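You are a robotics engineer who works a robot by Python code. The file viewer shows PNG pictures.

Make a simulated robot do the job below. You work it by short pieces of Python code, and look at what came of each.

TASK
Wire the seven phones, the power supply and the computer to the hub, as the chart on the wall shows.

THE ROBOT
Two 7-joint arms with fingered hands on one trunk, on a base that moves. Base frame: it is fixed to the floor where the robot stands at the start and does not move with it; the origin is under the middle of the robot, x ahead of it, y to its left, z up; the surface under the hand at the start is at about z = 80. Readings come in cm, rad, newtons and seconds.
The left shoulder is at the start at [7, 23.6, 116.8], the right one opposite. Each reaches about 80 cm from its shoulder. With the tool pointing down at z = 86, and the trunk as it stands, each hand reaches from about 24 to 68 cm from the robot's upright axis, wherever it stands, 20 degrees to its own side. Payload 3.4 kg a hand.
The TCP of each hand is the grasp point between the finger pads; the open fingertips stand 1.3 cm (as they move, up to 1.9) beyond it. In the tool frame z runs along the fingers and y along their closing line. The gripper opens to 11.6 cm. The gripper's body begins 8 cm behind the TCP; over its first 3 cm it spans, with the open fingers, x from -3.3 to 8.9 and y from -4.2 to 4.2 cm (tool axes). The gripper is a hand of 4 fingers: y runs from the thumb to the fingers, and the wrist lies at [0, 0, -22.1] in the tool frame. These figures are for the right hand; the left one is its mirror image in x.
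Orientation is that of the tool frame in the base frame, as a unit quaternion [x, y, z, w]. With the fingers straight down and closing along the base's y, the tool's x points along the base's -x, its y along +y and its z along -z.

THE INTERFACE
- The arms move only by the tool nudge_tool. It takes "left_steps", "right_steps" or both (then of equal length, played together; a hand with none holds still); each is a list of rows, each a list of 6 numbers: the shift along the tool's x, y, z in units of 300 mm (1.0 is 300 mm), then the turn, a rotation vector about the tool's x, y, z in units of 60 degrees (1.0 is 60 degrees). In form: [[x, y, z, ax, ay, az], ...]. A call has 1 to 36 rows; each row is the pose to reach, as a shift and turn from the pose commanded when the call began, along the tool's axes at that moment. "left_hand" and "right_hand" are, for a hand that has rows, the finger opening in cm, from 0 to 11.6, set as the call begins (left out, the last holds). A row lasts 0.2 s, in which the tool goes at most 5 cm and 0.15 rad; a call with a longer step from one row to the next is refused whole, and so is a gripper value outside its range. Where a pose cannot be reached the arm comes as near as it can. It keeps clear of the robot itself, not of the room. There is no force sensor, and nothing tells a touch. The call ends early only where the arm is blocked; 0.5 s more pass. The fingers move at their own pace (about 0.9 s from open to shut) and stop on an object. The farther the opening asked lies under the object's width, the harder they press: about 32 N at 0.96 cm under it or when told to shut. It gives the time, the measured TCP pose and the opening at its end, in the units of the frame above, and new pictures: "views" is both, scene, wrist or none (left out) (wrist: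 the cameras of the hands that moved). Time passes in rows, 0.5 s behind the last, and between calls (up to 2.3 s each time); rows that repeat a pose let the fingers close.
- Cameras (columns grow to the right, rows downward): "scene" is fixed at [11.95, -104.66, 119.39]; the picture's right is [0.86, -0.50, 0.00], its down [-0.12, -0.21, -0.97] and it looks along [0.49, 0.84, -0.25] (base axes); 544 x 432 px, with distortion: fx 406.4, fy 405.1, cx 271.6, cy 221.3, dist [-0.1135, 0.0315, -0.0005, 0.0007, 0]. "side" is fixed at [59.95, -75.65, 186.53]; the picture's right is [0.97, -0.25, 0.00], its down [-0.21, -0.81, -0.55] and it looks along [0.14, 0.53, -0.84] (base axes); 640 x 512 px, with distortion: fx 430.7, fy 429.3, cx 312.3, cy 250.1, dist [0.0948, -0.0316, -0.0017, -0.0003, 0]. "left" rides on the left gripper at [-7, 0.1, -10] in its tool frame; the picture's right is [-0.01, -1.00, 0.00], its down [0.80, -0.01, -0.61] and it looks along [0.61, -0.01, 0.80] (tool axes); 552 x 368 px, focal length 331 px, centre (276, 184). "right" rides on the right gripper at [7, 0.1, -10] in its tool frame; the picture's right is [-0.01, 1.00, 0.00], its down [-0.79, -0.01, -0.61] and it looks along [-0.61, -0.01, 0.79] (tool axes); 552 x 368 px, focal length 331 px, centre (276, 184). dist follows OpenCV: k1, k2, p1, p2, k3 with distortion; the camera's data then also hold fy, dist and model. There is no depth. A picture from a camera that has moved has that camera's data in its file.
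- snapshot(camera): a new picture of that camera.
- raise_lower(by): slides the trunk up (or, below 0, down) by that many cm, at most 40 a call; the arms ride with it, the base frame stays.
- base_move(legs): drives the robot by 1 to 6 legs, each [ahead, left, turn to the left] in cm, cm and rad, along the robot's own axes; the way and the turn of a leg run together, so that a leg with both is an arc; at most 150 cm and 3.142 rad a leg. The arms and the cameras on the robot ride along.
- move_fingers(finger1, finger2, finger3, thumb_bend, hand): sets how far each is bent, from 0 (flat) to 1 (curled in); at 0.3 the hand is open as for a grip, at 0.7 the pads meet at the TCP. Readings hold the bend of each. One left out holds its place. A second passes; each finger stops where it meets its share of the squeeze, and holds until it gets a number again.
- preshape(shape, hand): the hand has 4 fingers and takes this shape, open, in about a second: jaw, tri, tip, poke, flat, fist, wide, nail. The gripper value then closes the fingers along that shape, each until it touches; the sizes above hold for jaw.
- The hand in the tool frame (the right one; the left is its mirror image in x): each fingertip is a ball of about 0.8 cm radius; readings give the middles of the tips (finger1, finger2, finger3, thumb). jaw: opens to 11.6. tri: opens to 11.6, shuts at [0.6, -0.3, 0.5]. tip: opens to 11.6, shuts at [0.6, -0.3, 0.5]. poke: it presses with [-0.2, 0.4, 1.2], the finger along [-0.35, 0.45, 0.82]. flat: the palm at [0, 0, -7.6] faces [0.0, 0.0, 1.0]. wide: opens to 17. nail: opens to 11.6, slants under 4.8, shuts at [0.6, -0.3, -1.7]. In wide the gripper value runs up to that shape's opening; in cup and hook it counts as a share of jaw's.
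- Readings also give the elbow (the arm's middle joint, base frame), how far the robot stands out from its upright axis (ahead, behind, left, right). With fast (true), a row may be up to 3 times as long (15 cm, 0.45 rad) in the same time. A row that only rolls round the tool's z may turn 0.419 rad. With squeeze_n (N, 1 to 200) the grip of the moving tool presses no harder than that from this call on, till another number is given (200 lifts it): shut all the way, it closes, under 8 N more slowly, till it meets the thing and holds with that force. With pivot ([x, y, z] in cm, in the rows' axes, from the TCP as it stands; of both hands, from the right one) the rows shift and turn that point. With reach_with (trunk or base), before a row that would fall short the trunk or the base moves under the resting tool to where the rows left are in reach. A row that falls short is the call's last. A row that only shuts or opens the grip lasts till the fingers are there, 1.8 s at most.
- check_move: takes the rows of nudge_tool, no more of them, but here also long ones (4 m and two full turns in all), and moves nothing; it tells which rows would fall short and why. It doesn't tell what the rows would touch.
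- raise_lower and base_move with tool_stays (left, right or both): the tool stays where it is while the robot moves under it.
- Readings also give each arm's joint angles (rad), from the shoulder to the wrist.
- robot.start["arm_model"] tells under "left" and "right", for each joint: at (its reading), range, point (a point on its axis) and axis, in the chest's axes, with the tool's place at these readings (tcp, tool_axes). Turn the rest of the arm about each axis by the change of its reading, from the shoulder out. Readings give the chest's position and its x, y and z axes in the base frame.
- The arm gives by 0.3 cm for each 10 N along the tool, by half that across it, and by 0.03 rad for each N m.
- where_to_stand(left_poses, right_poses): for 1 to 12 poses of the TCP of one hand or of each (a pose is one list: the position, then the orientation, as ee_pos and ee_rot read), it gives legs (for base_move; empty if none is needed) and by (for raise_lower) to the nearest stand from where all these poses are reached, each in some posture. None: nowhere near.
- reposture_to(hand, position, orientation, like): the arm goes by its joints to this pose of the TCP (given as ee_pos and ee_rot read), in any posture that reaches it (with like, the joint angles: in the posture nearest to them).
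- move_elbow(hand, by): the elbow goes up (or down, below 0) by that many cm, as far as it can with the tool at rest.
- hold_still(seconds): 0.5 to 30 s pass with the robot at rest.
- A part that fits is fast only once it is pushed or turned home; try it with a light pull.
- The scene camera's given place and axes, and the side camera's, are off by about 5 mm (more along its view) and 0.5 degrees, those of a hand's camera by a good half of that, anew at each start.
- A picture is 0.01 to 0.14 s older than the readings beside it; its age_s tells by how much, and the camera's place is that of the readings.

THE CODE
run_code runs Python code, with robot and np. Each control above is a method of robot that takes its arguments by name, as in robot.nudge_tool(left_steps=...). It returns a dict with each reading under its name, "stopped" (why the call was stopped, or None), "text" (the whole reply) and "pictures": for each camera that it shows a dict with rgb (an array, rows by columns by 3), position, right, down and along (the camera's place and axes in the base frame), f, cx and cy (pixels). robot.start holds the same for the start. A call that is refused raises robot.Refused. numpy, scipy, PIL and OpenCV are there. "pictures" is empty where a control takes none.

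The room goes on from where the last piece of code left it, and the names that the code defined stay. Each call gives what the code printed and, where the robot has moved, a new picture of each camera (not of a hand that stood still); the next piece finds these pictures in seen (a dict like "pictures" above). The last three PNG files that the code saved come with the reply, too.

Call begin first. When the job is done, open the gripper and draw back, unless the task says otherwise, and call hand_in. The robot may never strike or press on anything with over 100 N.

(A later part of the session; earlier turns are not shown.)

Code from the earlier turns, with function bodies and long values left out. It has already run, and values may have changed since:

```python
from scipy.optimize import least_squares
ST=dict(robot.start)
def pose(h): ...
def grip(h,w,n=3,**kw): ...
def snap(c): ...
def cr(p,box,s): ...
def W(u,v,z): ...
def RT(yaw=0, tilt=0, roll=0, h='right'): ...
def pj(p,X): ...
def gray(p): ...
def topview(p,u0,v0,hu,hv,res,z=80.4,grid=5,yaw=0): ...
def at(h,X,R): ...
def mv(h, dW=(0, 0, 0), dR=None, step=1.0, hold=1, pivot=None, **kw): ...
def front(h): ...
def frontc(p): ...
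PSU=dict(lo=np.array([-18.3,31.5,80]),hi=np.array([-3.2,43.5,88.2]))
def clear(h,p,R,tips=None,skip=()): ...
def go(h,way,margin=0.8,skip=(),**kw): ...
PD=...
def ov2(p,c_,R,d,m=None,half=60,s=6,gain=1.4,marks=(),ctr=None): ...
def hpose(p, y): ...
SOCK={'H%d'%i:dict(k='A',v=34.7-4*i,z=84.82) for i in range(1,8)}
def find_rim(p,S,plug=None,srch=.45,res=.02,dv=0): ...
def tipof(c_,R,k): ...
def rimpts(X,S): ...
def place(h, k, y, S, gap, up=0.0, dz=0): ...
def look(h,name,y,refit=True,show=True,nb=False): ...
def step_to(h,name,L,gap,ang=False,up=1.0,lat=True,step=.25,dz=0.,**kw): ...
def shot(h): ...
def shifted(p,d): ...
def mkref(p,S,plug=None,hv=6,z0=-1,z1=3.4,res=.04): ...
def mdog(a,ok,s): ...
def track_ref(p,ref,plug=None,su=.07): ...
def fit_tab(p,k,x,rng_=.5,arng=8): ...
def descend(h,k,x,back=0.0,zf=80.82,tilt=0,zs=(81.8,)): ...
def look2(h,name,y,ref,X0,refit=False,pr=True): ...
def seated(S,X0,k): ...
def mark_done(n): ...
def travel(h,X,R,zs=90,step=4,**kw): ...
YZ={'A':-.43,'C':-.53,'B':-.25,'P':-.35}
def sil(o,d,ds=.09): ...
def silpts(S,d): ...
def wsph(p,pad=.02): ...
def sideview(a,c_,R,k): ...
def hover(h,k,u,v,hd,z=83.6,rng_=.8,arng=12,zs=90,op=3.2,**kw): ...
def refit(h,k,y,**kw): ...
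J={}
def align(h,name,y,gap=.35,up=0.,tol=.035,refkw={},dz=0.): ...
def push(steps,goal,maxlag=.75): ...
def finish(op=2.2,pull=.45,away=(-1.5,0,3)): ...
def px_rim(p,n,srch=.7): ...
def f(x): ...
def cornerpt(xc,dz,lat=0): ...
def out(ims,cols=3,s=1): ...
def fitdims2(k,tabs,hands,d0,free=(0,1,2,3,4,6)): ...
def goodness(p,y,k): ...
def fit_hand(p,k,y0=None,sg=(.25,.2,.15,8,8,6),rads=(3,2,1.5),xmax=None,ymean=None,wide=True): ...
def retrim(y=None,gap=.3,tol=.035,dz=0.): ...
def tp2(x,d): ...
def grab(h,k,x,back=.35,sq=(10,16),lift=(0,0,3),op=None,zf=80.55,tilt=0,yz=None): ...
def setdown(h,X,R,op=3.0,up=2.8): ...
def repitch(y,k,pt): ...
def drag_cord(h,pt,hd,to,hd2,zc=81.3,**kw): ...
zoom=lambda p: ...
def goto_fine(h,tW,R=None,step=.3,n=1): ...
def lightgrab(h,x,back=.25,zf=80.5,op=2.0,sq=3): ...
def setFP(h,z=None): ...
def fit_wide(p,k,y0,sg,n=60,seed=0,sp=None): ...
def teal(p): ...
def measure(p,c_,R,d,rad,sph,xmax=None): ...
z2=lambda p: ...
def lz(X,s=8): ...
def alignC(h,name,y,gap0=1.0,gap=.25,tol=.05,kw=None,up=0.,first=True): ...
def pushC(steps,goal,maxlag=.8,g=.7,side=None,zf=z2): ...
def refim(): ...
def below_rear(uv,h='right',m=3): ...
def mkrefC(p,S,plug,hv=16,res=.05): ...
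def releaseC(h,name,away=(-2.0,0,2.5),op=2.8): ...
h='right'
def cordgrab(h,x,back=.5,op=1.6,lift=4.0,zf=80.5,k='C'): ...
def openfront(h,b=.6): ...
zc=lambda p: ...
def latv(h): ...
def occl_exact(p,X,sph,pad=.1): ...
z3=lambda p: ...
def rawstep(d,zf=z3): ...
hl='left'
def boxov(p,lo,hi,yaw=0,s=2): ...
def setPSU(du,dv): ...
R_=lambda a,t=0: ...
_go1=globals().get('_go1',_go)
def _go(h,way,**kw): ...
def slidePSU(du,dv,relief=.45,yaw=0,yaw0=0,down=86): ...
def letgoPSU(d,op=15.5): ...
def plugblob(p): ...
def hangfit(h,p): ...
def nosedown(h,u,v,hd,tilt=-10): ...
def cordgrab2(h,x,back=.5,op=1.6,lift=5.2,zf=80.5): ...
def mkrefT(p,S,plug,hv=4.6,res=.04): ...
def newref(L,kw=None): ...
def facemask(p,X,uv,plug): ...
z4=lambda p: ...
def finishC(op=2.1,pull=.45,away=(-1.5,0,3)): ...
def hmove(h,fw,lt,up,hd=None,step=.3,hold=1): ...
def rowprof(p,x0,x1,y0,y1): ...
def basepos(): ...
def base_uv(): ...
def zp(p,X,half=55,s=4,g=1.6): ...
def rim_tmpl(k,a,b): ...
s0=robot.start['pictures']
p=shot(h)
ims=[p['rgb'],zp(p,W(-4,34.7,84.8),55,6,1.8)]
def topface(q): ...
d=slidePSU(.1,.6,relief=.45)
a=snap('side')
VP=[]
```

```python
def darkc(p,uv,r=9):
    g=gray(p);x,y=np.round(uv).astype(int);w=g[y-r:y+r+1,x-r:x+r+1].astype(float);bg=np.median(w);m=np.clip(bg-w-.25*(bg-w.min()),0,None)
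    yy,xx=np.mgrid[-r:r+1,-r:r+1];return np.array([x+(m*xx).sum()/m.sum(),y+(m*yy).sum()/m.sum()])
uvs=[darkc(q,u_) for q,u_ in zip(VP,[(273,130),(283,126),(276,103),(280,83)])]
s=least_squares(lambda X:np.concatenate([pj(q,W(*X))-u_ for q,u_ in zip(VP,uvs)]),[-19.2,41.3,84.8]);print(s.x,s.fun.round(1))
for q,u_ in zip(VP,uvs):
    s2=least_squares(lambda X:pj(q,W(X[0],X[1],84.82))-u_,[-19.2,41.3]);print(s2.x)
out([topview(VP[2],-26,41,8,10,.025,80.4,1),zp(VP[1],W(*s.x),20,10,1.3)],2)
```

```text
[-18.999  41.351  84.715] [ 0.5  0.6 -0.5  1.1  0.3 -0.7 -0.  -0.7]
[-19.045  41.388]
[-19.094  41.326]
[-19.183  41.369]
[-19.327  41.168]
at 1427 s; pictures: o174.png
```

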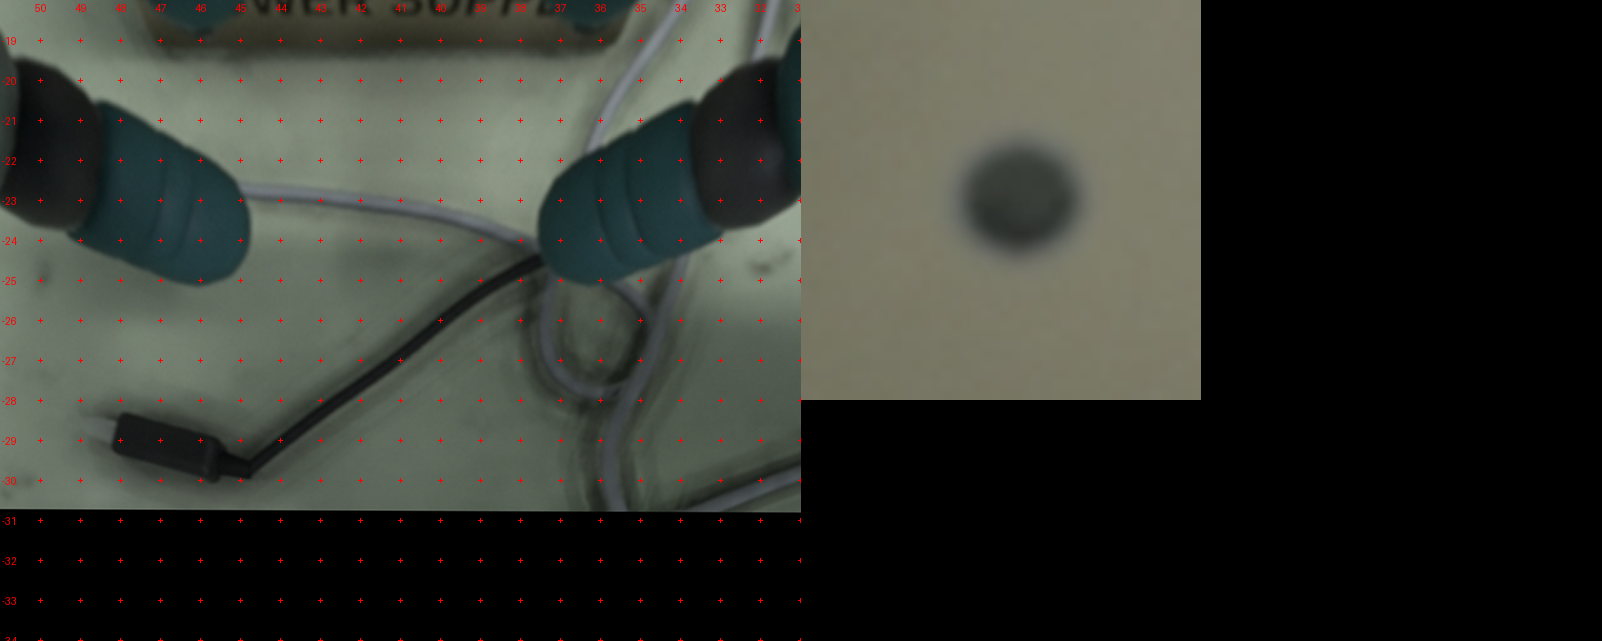

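```python
SOCK['OUT']=dict(k='P',u=-19.12,v=41.35,z=84.8,hd=0.)
way=[at(h,W(-29,43.6,88),RT(70,0,h=h)),at(h,W(-28.8,43.6,86),RT(125,0,h=h)),at(h,W(-28.8,43.6,80.7),RT(125,0,h=h)),at(h,W(-29.5,41.5,81.3),RT(90,0,h=h))]
_go1(h,way,check=True)
grip(h,1.6,3)
print([clear(h,*w,skip=('table',)) for w in way])
```

```text
every row is in reach
right fingertips at the last pose, as now bent (base frame): [[46.5, 1.0, 81.2], [46.1, 4.8, 81.2], [51.5, 5.3, 81.3], [52.0, 1.5, 81.2]]
[(np.float64(3.63), 'psu'), (np.float64(1.31), 'psu'), (np.float64(1.24), 'psu'), (np.float64(2.96), 'psu')]
at 1429 s; pictures: scene, right, side
```

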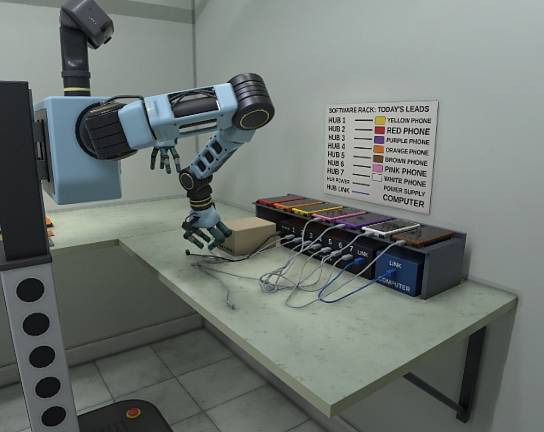

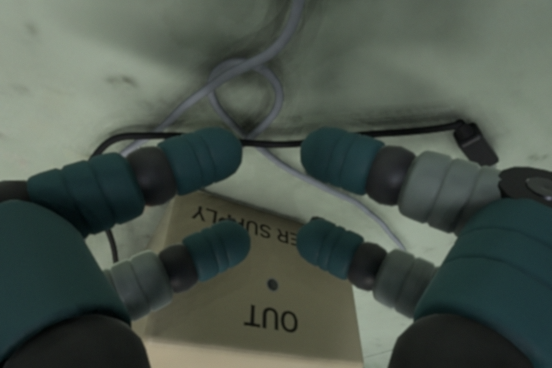

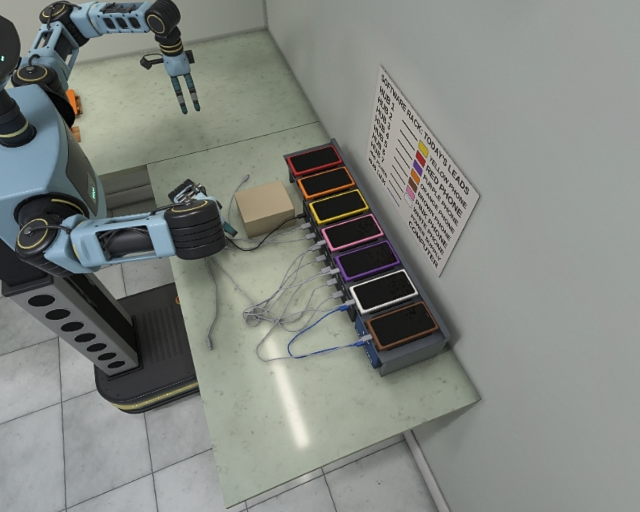

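```python
go(h,[way[0],way[1],at(h,W(-28.7,43.4,82.6),RT(125,0,h=h))],step=2,hold=1,quiet=True)
p=shot(h);ims=[p['rgb']];tv=topview(p,-28,43,4,4,.022,80.25,1);ims.append(tv)
d=np.array([-28.65,43.35,80.65])-(frontc(p)+front(h))/2;print(d)
out(ims,2)
```

```text
[-0.169  0.086 -2.097]
at 1432 s; pictures: scene, right, side, o175.png
```

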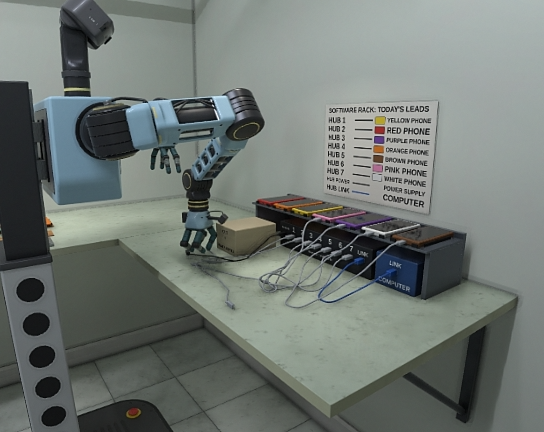

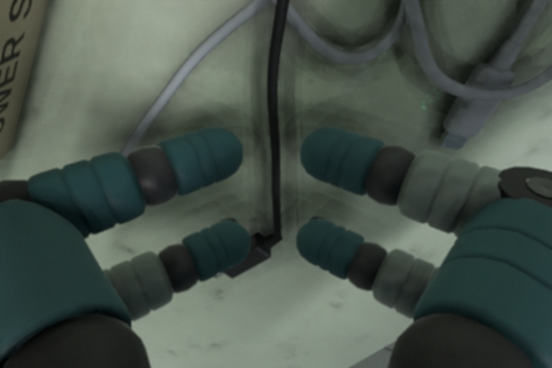

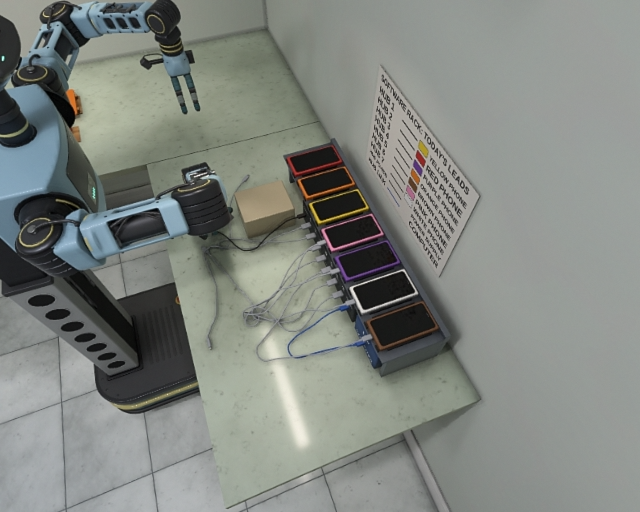

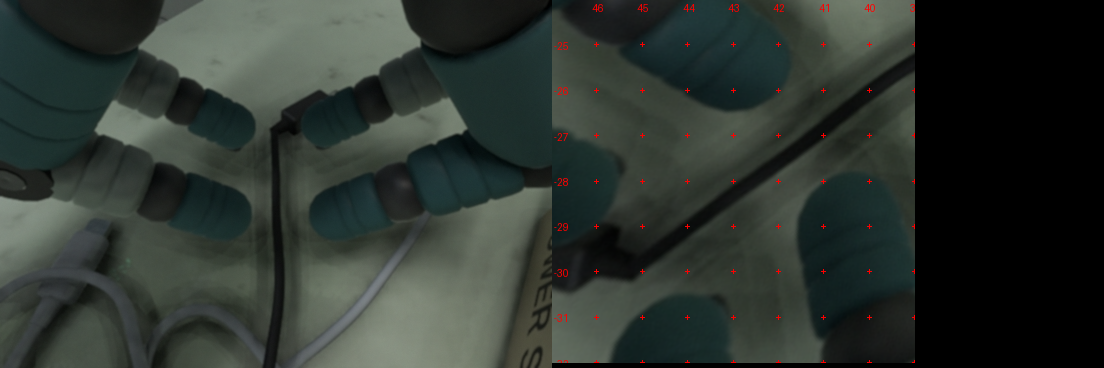

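```python
mv(h,d,step=.8,hold=1);grip(h,0,5,squeeze_n=8);mv(h,(0,0,.8),step=.5,hold=0)
go(h,[at(h,W(-29.6,43.0,81.6),RT(92,0,h=h)),at(h,W(-29.5,41.0,81.6),RT(90,0,h=h))],step=.6,astep=.08,hold=1,quiet=True,skip=('table',))
ims=[shot(h)['rgb']]
grip(h,2.4,4,squeeze_n=32);mv(h,(0,3,2.2),step=1.5)
p=shot(h);ims+=[p['rgb'],topview(p,-29.5,44,4,6,.025,80.4,1)]
out(ims,3)
```

```text
at 1441 s; pictures: scene, right, side, o176.png
```

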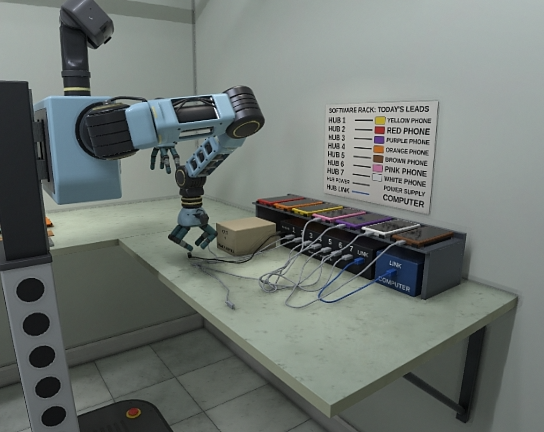

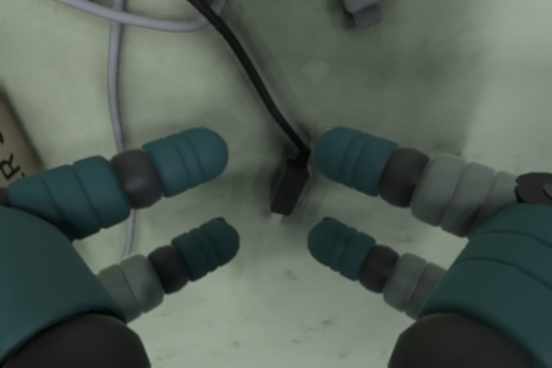

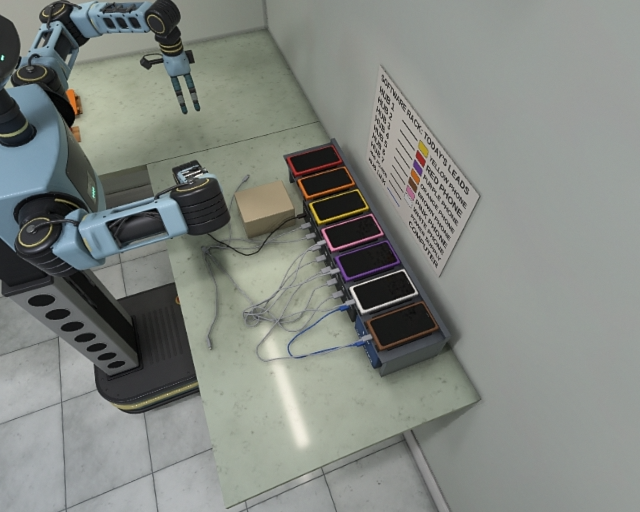

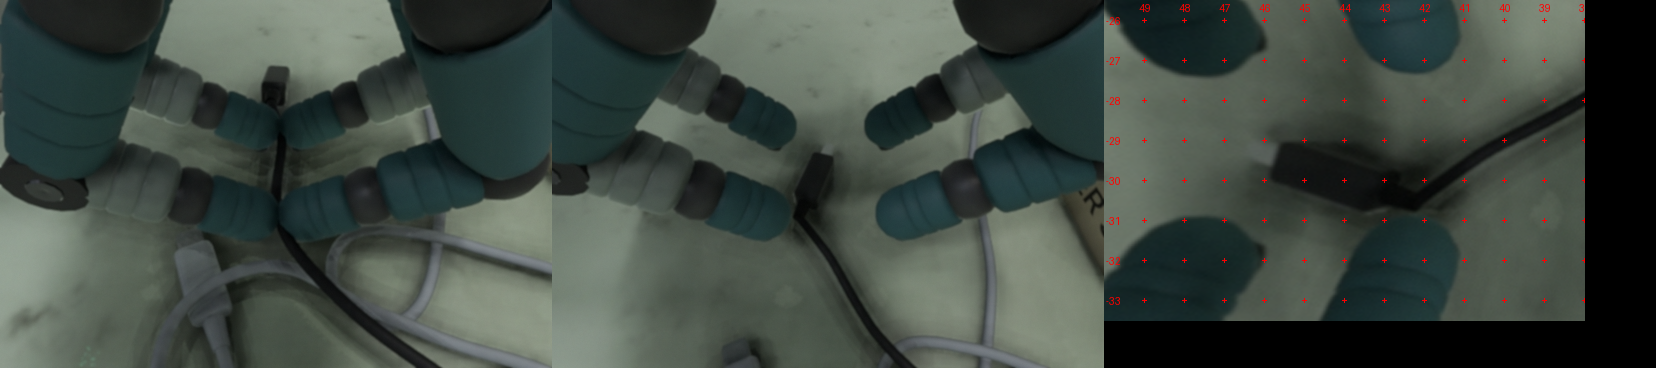

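```python
x,m,s_=fit_tab(p,'P',(-29.9,44.3,75),.6,10);print(x,s_)
grip(h,0,4,squeeze_n=5)
f30=np.array([np.cos(np.radians(30)),np.sin(np.radians(30))]);e=np.array([-30.68,45.0])
def rp(s,z): 
    q=e+(s+3.8)*f30;return at(h,W(q[0],q[1],z),RT(30,0,h=h))
print([clear(h,*w,skip=('table',)) for w in(rp(2.8,84),rp(2.8,81.05),rp(0,81.05))])
go(h,[at(h,W(-29,46,85),RT(50,0,h=h)),rp(2.8,84)],step=1.5,hold=1,quiet=True,margin=.3)
p=shot(h);out([p['rgb'],topview(p,-29.5,44,4,6,.025,80.4,1)],2)
```

```text
[-29.87   44.077  71.628] 0.3825297894158837
[(np.float64(1.82), 'psu'), (np.float64(1.82), 'psu'), (np.float64(4.24), 'psu')]
at 1446 s; pictures: scene, right, side, o177.png
```

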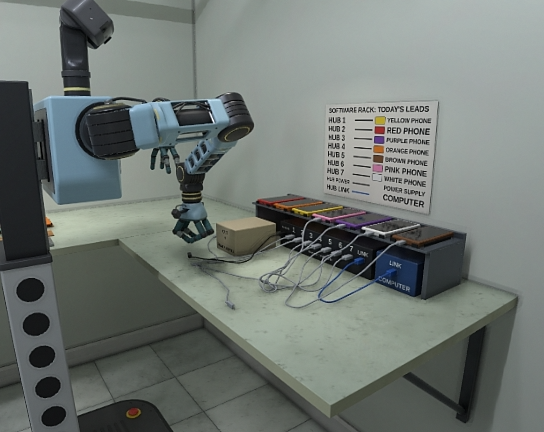

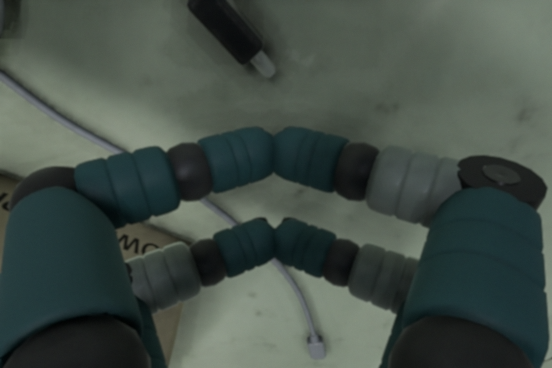

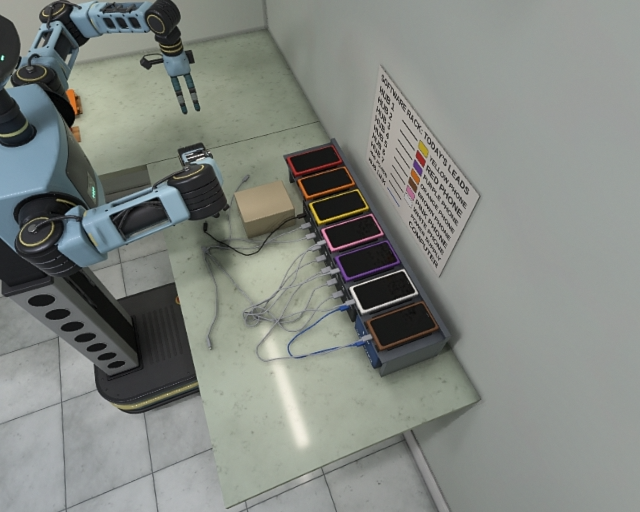

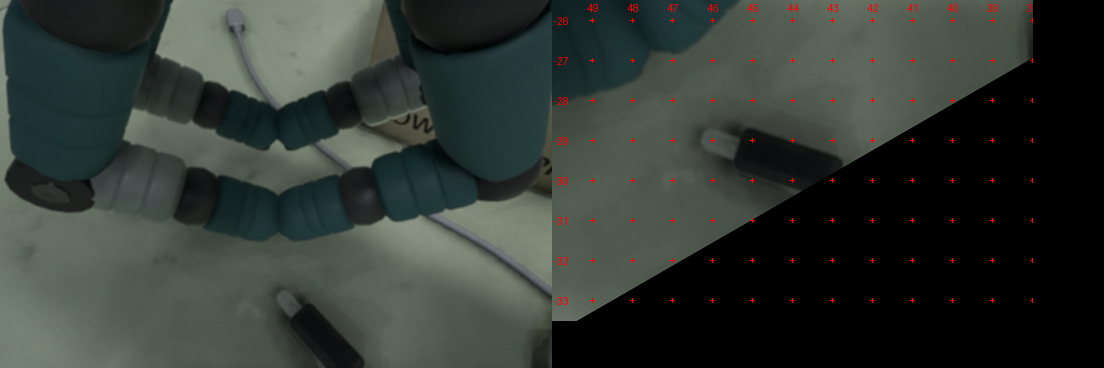

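```python
def rq(u,v,z): 
    q=np.array([u,v])+3.8*f30;return at(h,W(q[0],q[1],z),RT(30,0,h=h))
go(h,[rq(-27.3,45,83.5),rq(-27.3,45,81.05)],step=.8,hold=1,quiet=True,margin=.3,skip=('table',));ims=[shot(h)['rgb']]
go(h,[rq(-29.3,45.1,81.05),rq(-30.6,44.9,81.05)],step=.4,hold=1,quiet=True,margin=.3,skip=('table',));ims.append(shot(h)['rgb'])
go(h,[rq(-30.1,45.1,81.3),rq(-30.1,45.1,84.5)],step=.8,hold=0,quiet=True,margin=.3,skip=('table',))
grip(h,3.2,3,squeeze_n=32)
go(h,[at(h,W(-31,43.5,84.5),RT(105,0,h=h))],step=1.5,hold=1,quiet=True)
p=shot(h);out(ims+[p['rgb'],topview(p,-30,42,5,6,.025,80.4,1)],2)
```

```text
at 1456 s; pictures: scene, right, side, o178.png
```

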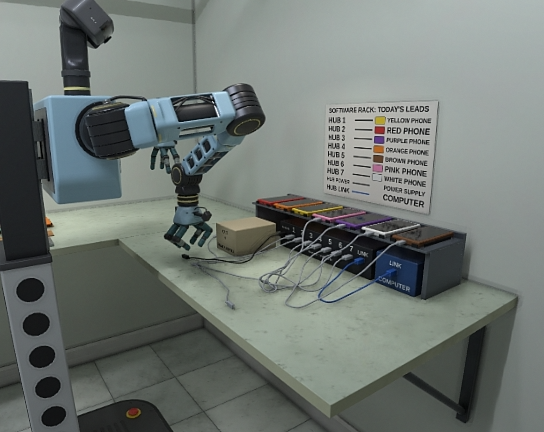

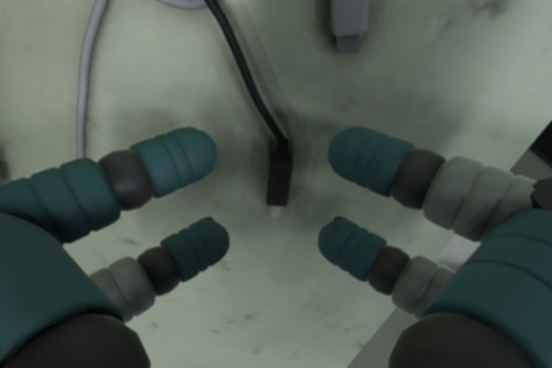

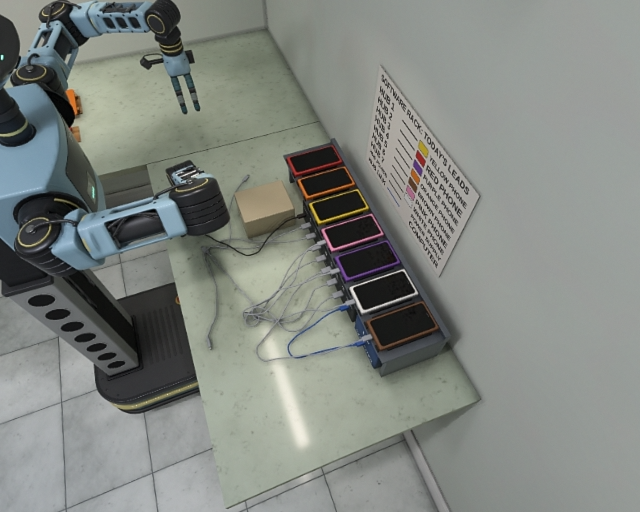

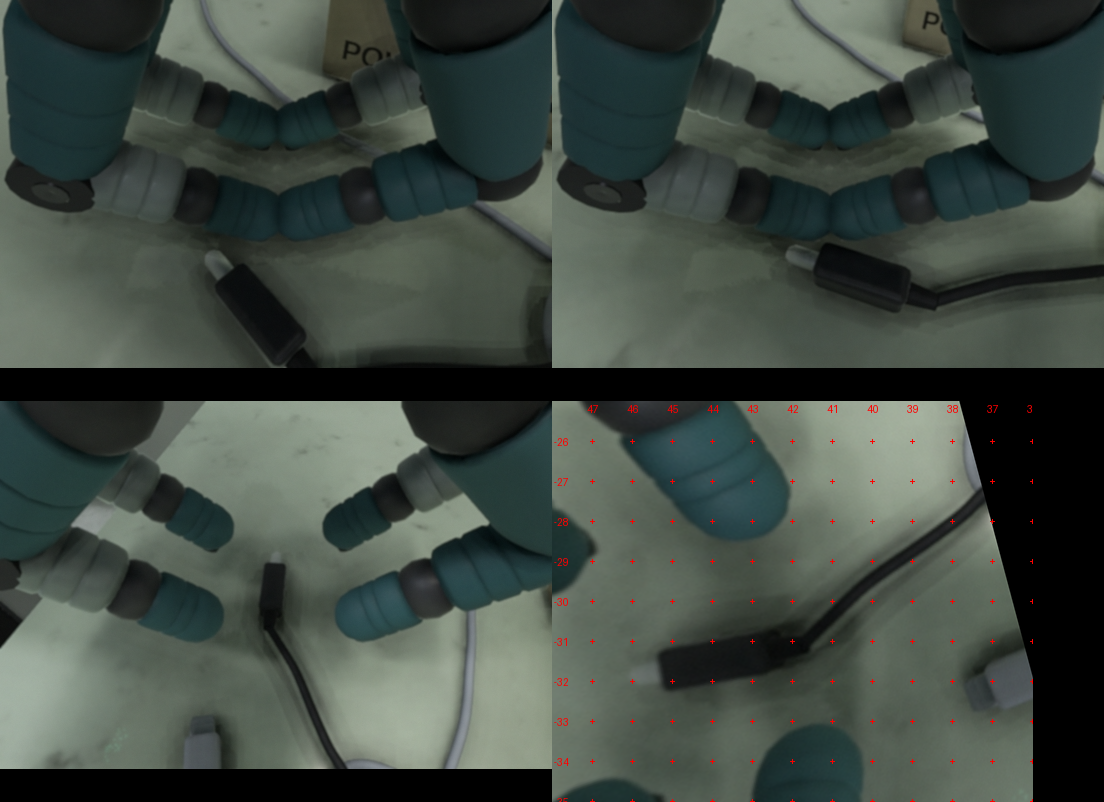

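```python
grip(h,0,4,squeeze_n=5)
hd_=40;f40=np.array([np.cos(np.radians(hd_)),np.sin(np.radians(hd_))])
def rq(u,v,z): 
    q=np.array([u,v])+3.8*f40;return at(h,W(q[0],q[1],z),RT(hd_,0,h=h))
go(h,[rq(-29.9,45.9,84),rq(-29.9,45.9,81.0)],step=1.2,hold=1,quiet=True,margin=.3,skip=('table',));ims=[shot(h)['rgb']]
go(h,[rq(-31.4,45.8,81.0),rq(-32.6,45.4,81.0)],step=.4,hold=1,quiet=True,margin=.3,skip=('table',));ims.append(shot(h)['rgb'])
go(h,[rq(-32.1,45.7,81.3),rq(-32.1,45.7,84.5)],step=.8,hold=0,quiet=True,margin=.3,skip=('table',))
grip(h,3.2,3,squeeze_n=32)
go(h,[at(h,W(-31.8,43,84),RT(122,0,h=h))],step=1.5,hold=1,quiet=True)
p=shot(h);out(ims+[p['rgb'],topview(p,-31,42,5,6,.025,80.4,1)],2)
```

```text
at 1469 s; pictures: scene, right, side, o179.png
```

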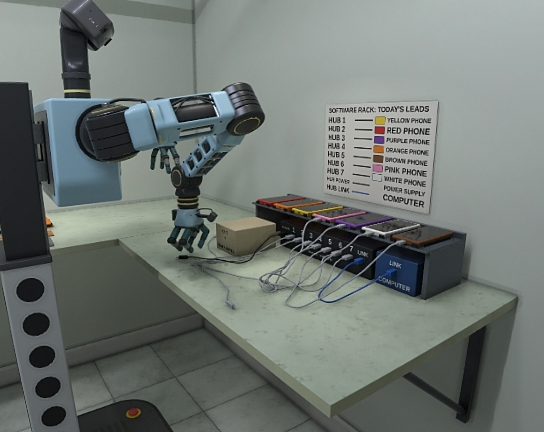

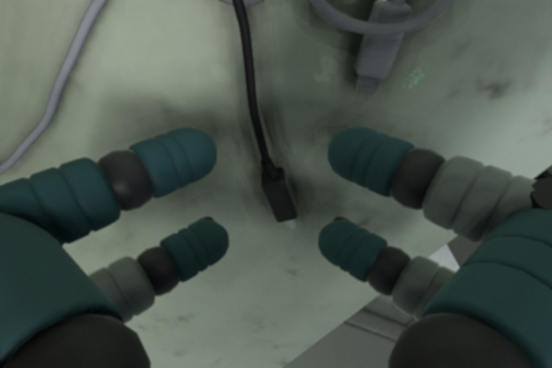

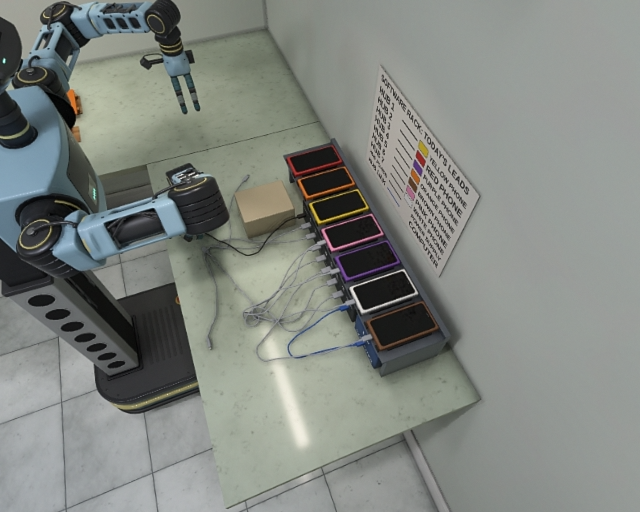

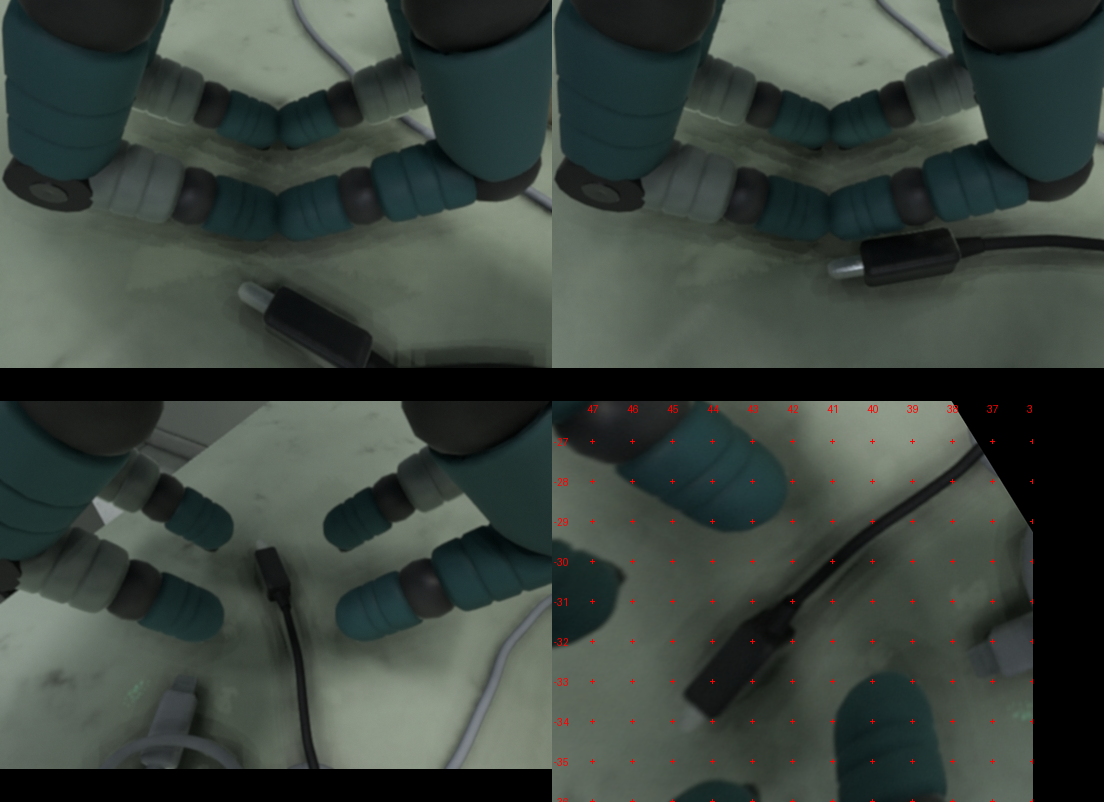

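```python
x,m,s_=fit_tab(p,'P',(-32.5,43.1,141),.6,10);print(x,s_)
a_=np.radians(x[2])
way=[at(h,W(x[0]-.45*np.cos(a_),x[1]-.45*np.sin(a_),83),RT(x[2],0,h=h)),at(h,W(x[0]-.45*np.cos(a_),x[1]-.45*np.sin(a_),80.5),RT(x[2],0,h=h))]
_go1(h,way,check=True);print([clear(h,*w,skip=('table',)) for w in way]);print(ST['right_joint angles'],[ (j['range']) for j in robot.start['arm_model']['right']['joints']] if 'joints' in robot.start['arm_model']['right'] else robot.start['arm_model']['right'].keys())
```

```text
[-32.444  43.165 139.114] 0.5012495115390136
every row is in reach
right fingertips at the last pose, as now bent (base frame): [[47.7, 2.2, 80.4], [44.6, 4.4, 80.5], [47.4, 8.3, 80.5], [50.5, 6.1, 80.5]]
[(np.float64(4.63), 'psu'), (np.float64(4.13), 'psu')]
[1.808, 0.206, -2.189, 2.042, 1.524, -0.965, -1.915] dict_keys(['at', 'range', 'point', 'axis', 'slides', 'tcp', 'tool_axes'])
at 1469 s; pictures: scene, side
```

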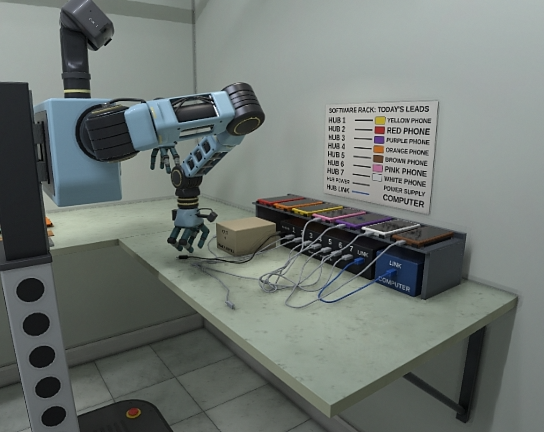

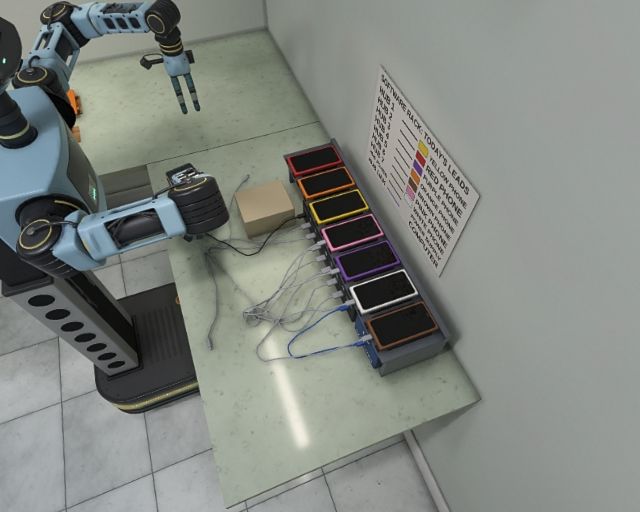

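```python
x,p,im=hover(h,'P',*x,rng_=.4,arng=4,zs=84)
def grabP(h,x,back=.45,zf=80.5,sq=(10,16),k='P'):
    grip(h,2*PD[k][1]+1.0,3);a=np.radians(x[2])
    for z in(81.8,zf):
        p=shot(h);d=np.array([x[0]-back*np.cos(a),x[1]-back*np.sin(a),z])-frontc(p)
        mv(h,d,RT(x[2],0,h=h)*p['tR'].inv(),step=1.0,hold=2)
    grip(h,0,6,squeeze_n=5);p=shot(h)
    y,m,sd,rms=fit_hand(p,k,[back+.05,0,YZ[k],0,0,0],sg=(.25,.2,.08,8,6,6));print(' closed',y.round(2),round(rms,2),ST[h+'_fingertips']);ims=[ov2(p,*hpose(p,y),PD[k],m,55,4)]
    mv(h,(0,0,3),step=.8)
    for s_ in sq: grip(h,0,3,squeeze_n=s_)
    p=shot(h);y,m,sd,rms=fit_hand(p,k,y,sg=(.15,.2,.12,8,6,6));print(' held',y.round(2),round(rms,2),ST[h+'_fingertips']);ims.append(ov2(p,*hpose(p,y),PD[k],m,55,4))
    return y,ims
yP,ims=grabP(h,x)
out([im]+ims,3)
```

```text
hover [-32.45  43.13 138.85] 0.35 153
 closed [ 0.6   0.02 -0.3   2.89  0.68 -0.62] 0.33 [[1.88, 0.85, -1.73], [-1.93, 1.23, -1.77], [-1.92, -1.08, -1.73], [1.91, -0.71, -1.74]]
 held [ 0.59  0.04 -0.26  1.42  1.52 -0.27] 0.18 [[1.9, 0.79, -1.79], [-1.9, 1.17, -1.8], [-1.94, -0.94, -1.81], [1.96, -0.71, -1.76]]
at 1478 s; pictures: scene, right, side, o180.png
```

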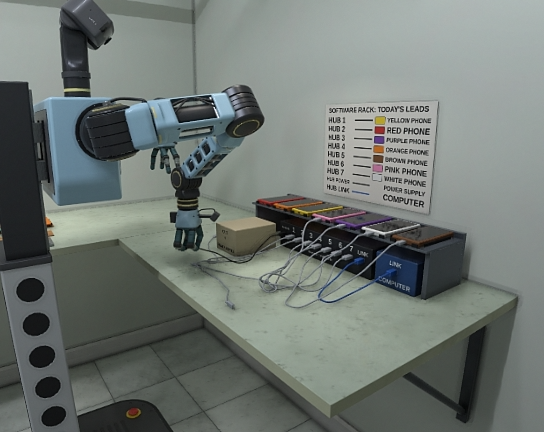

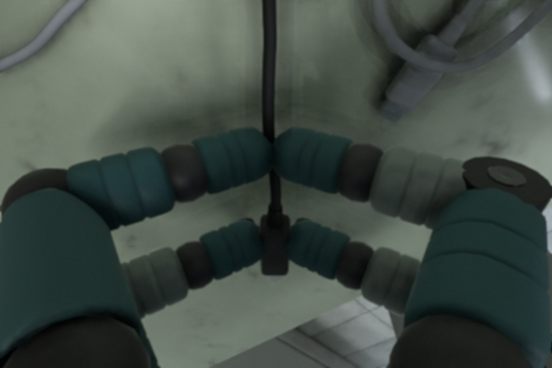

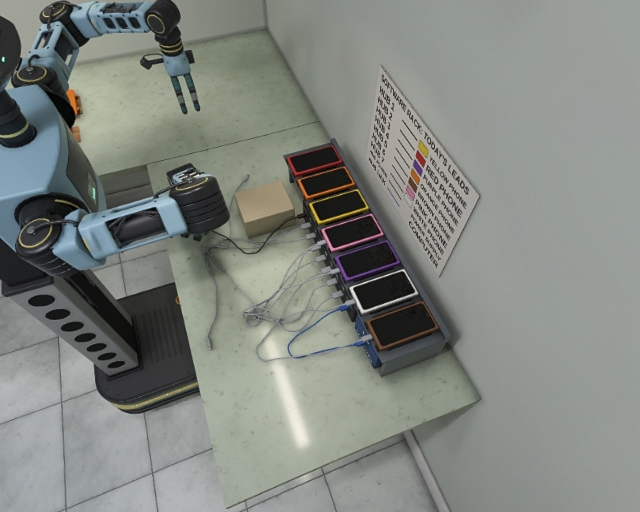

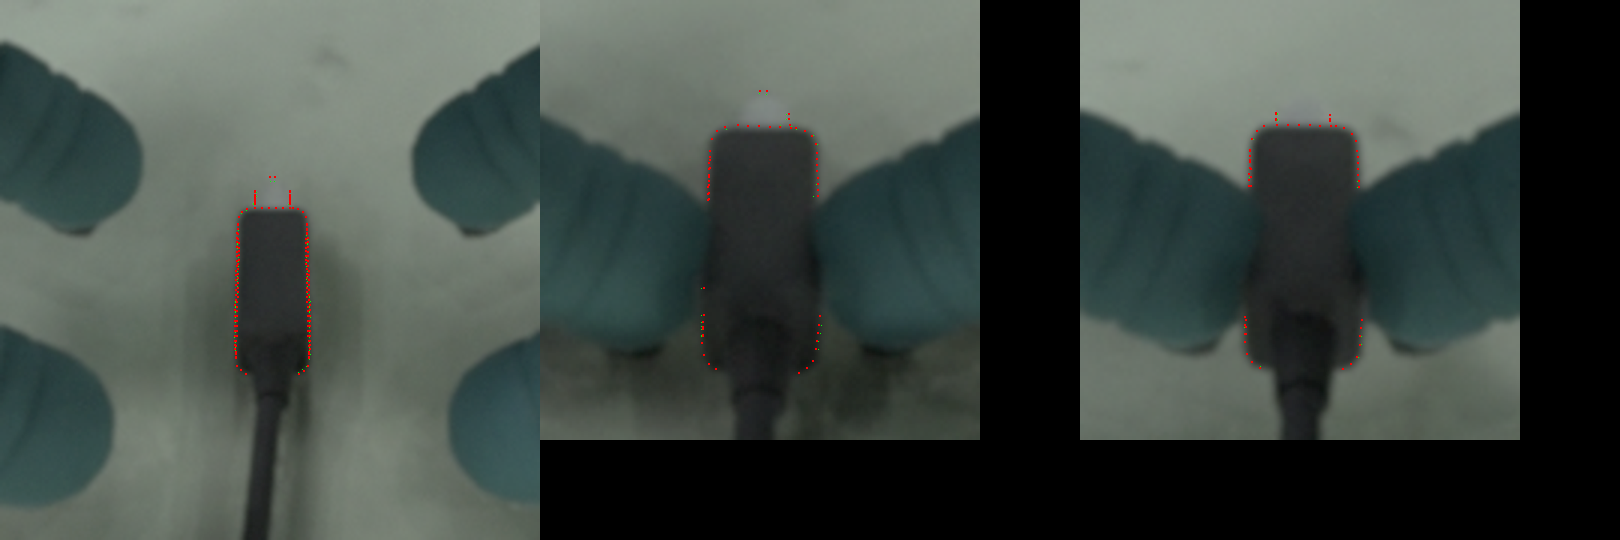

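```python
S=SOCK['OUT']
way=[at(h,W(-29.5,43,85.2),RT(110,0,h=h)),at(h,W(-27.8,43,85.3),RT(85,0,h=h)),at(h,W(-26.0,42.5,85.3),RT(45,0,h=h))]
go(h,way,step=1.0,astep=.09,hold=1,quiet=True,margin=.3)
b=snap('scene');ims=[cr(b,(170,200,310,290),4)]
go(h,[at(h,W(-24.4,41.8,85.2),RT(20,0,h=h)),place(h,'P',yP,S,1.6,0)],step=1.0,astep=.08,hold=2,quiet=True,margin=.3)
b=snap('scene');ims.append(cr(b,(170,200,310,290),4))
p=shot(h);yP2,im=refit(h,'P',yP,sg=(.12,.15,.05,3,5,5));print(ST[h+'_fingertips'])
out(ims+[p['rgb'],im],2)
```

```text
fit [ 0.59  0.04 -0.26  1.69  1.06 -0.04] rms 0.27 58
[[1.9, 0.79, -1.79], [-1.9, 1.17, -1.8], [-1.94, -0.94, -1.81], [1.96, -0.71, -1.76]]
at 1485 s; pictures: scene, right, side, o181.png
```

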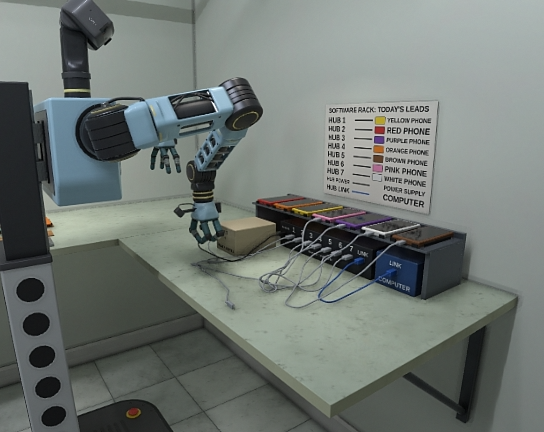

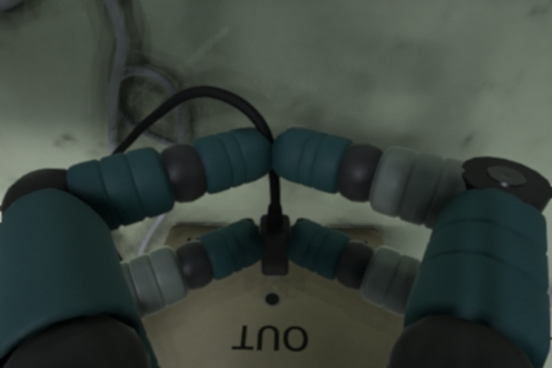

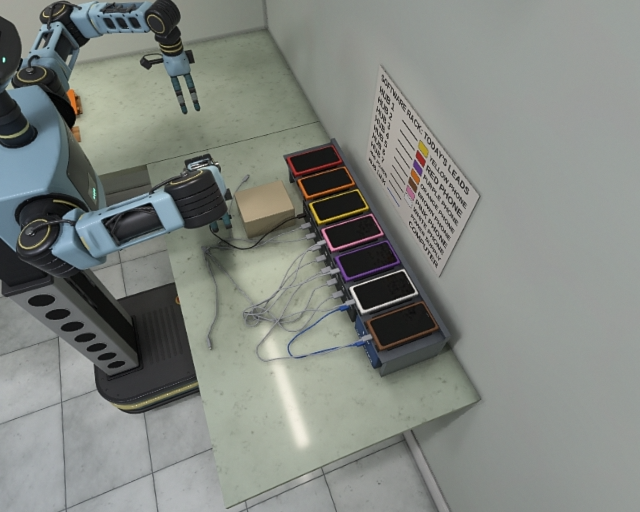

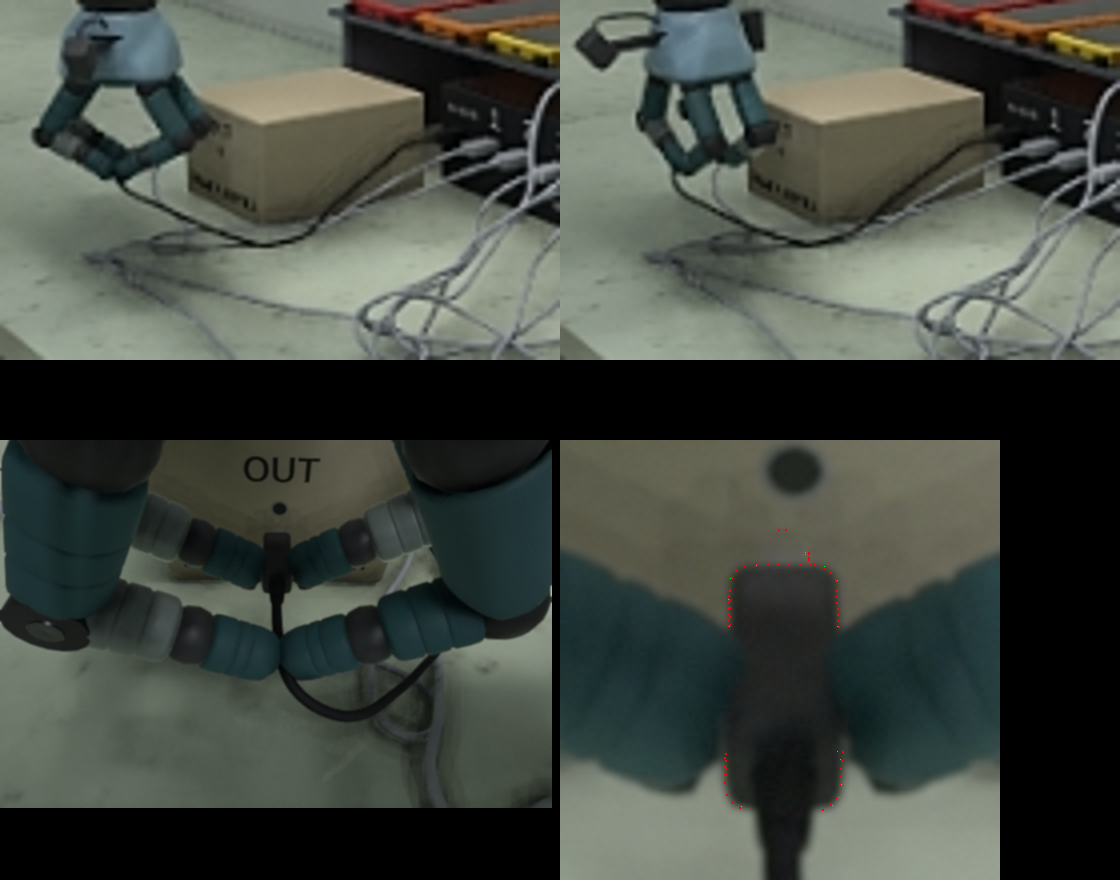

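```python
yP=yP2.copy();J['modeC']=J['modeT']=False
ims=align(h,'OUT',yP,up=.5,tol=.05);print(clear(h,*pose(h)))
out(ims,2)
```

```text
OUT tip-socket [-1.326 -0.05  -0.105] ang [ 0.1 -0.6 -0.1] rim [0.96 1.  ] [0.05  0.035] y [ 0.59  0.04 -0.26  1.69  1.06 -0.04]
OUT off [-0.8  -0.04 -0.08] ang [ 0.1 -0.6 -0.1] trk 0.99 [-0.02 -0.02 -0.03] y 
OUT off [-0.31  0.04 -0.07] ang [ 0.1 -0.5 -0.1] trk 0.99 [0.03 0.07 0.01] y 
OUT off [-0.37  0.06  0.02] ang [ 0.1 -0.5 -0. ] trk 0.99 [-0.02  0.14 -0.1 ] y 
OUT off [-0.31  0.03  0.01] ang [ 0.1 -0.6 -0.1] trk 0.99 [ 0.02  0.05 -0.07] y 
(np.float64(1.94), 'psu')
at 1489 s; pictures: scene, right, side, o182.png
```

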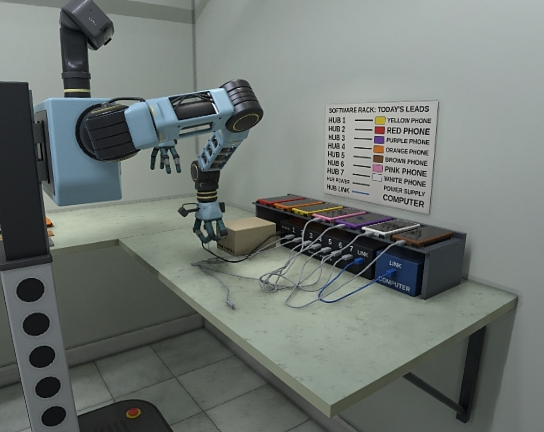

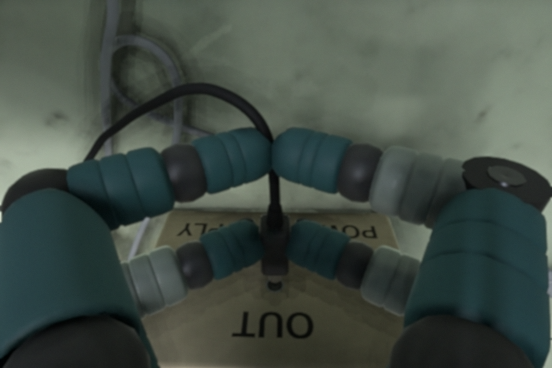

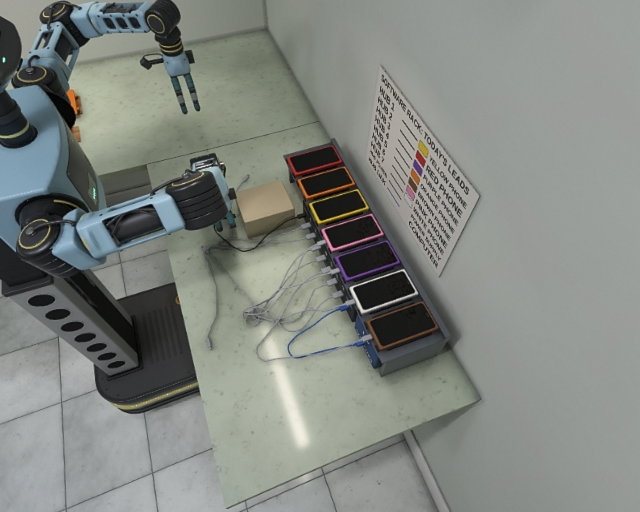

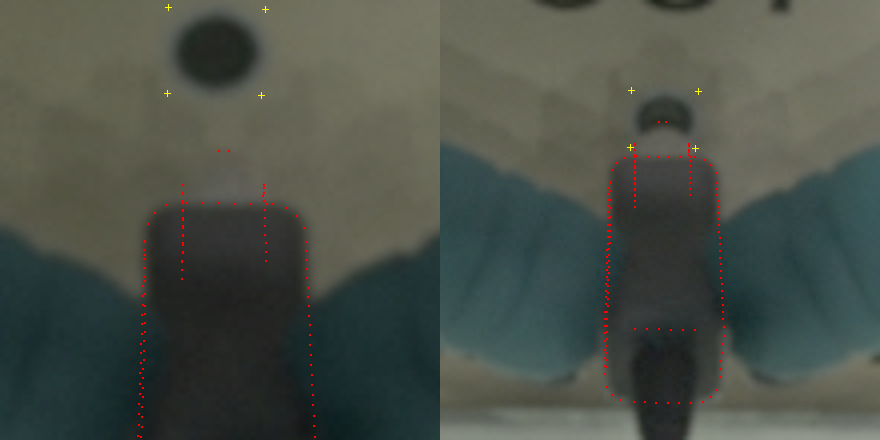

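```python
J['pushing']=False;a0=snap('side')
ims=push([.3,.3,.25,.25,.2,.15,.15],goal=1.1,maxlag=.5)
out(ims,4)
```

```text
OUT off [-0.06  0.02  0.01] ang [-0.  -0.6 -0.1] trk 0.99 [-0.07  0.04 -0.11] y 
OUT off [0.12 0.07 0.04] ang [ 0.1 -0.5 -0. ] trk 0.99 [-0.02  0.1  -0.04] y 
OUT off [ 0.3  -0.01  0.01] ang [ 0.  -0.5 -0.1] trk 0.98 [ 0.    0.17 -0.04] y 
OUT off [ 0.52  0.05 -0.01] ang [ 0.1 -0.6 -0.2] trk 0.98 [-0.01  0.13  0.04] y 
OUT off [0.62 0.03 0.03] ang [ 0.1 -0.6 -0.2] trk 0.98 [ 0.09  0.06 -0.08] y 
OUT off [ 0.69  0.02 -0.03] ang [-0.  -0.6 -0.1] trk 0.97 [-0.12  0.1  -0.03] y 
OUT off [ 0.71  0.01 -0.05] ang [-0.  -0.6 -0.1] trk 0.98 [-0.13  0.11 -0.03] y 
 lag 0.59 [[1.9, 0.79, -1.79], [-1.9, 1.17, -1.8], [-1.94, -0.94, -1.81], [1.96, -0.71, -1.76]]
at 1494 s; pictures: scene, right, side, o183.png
```

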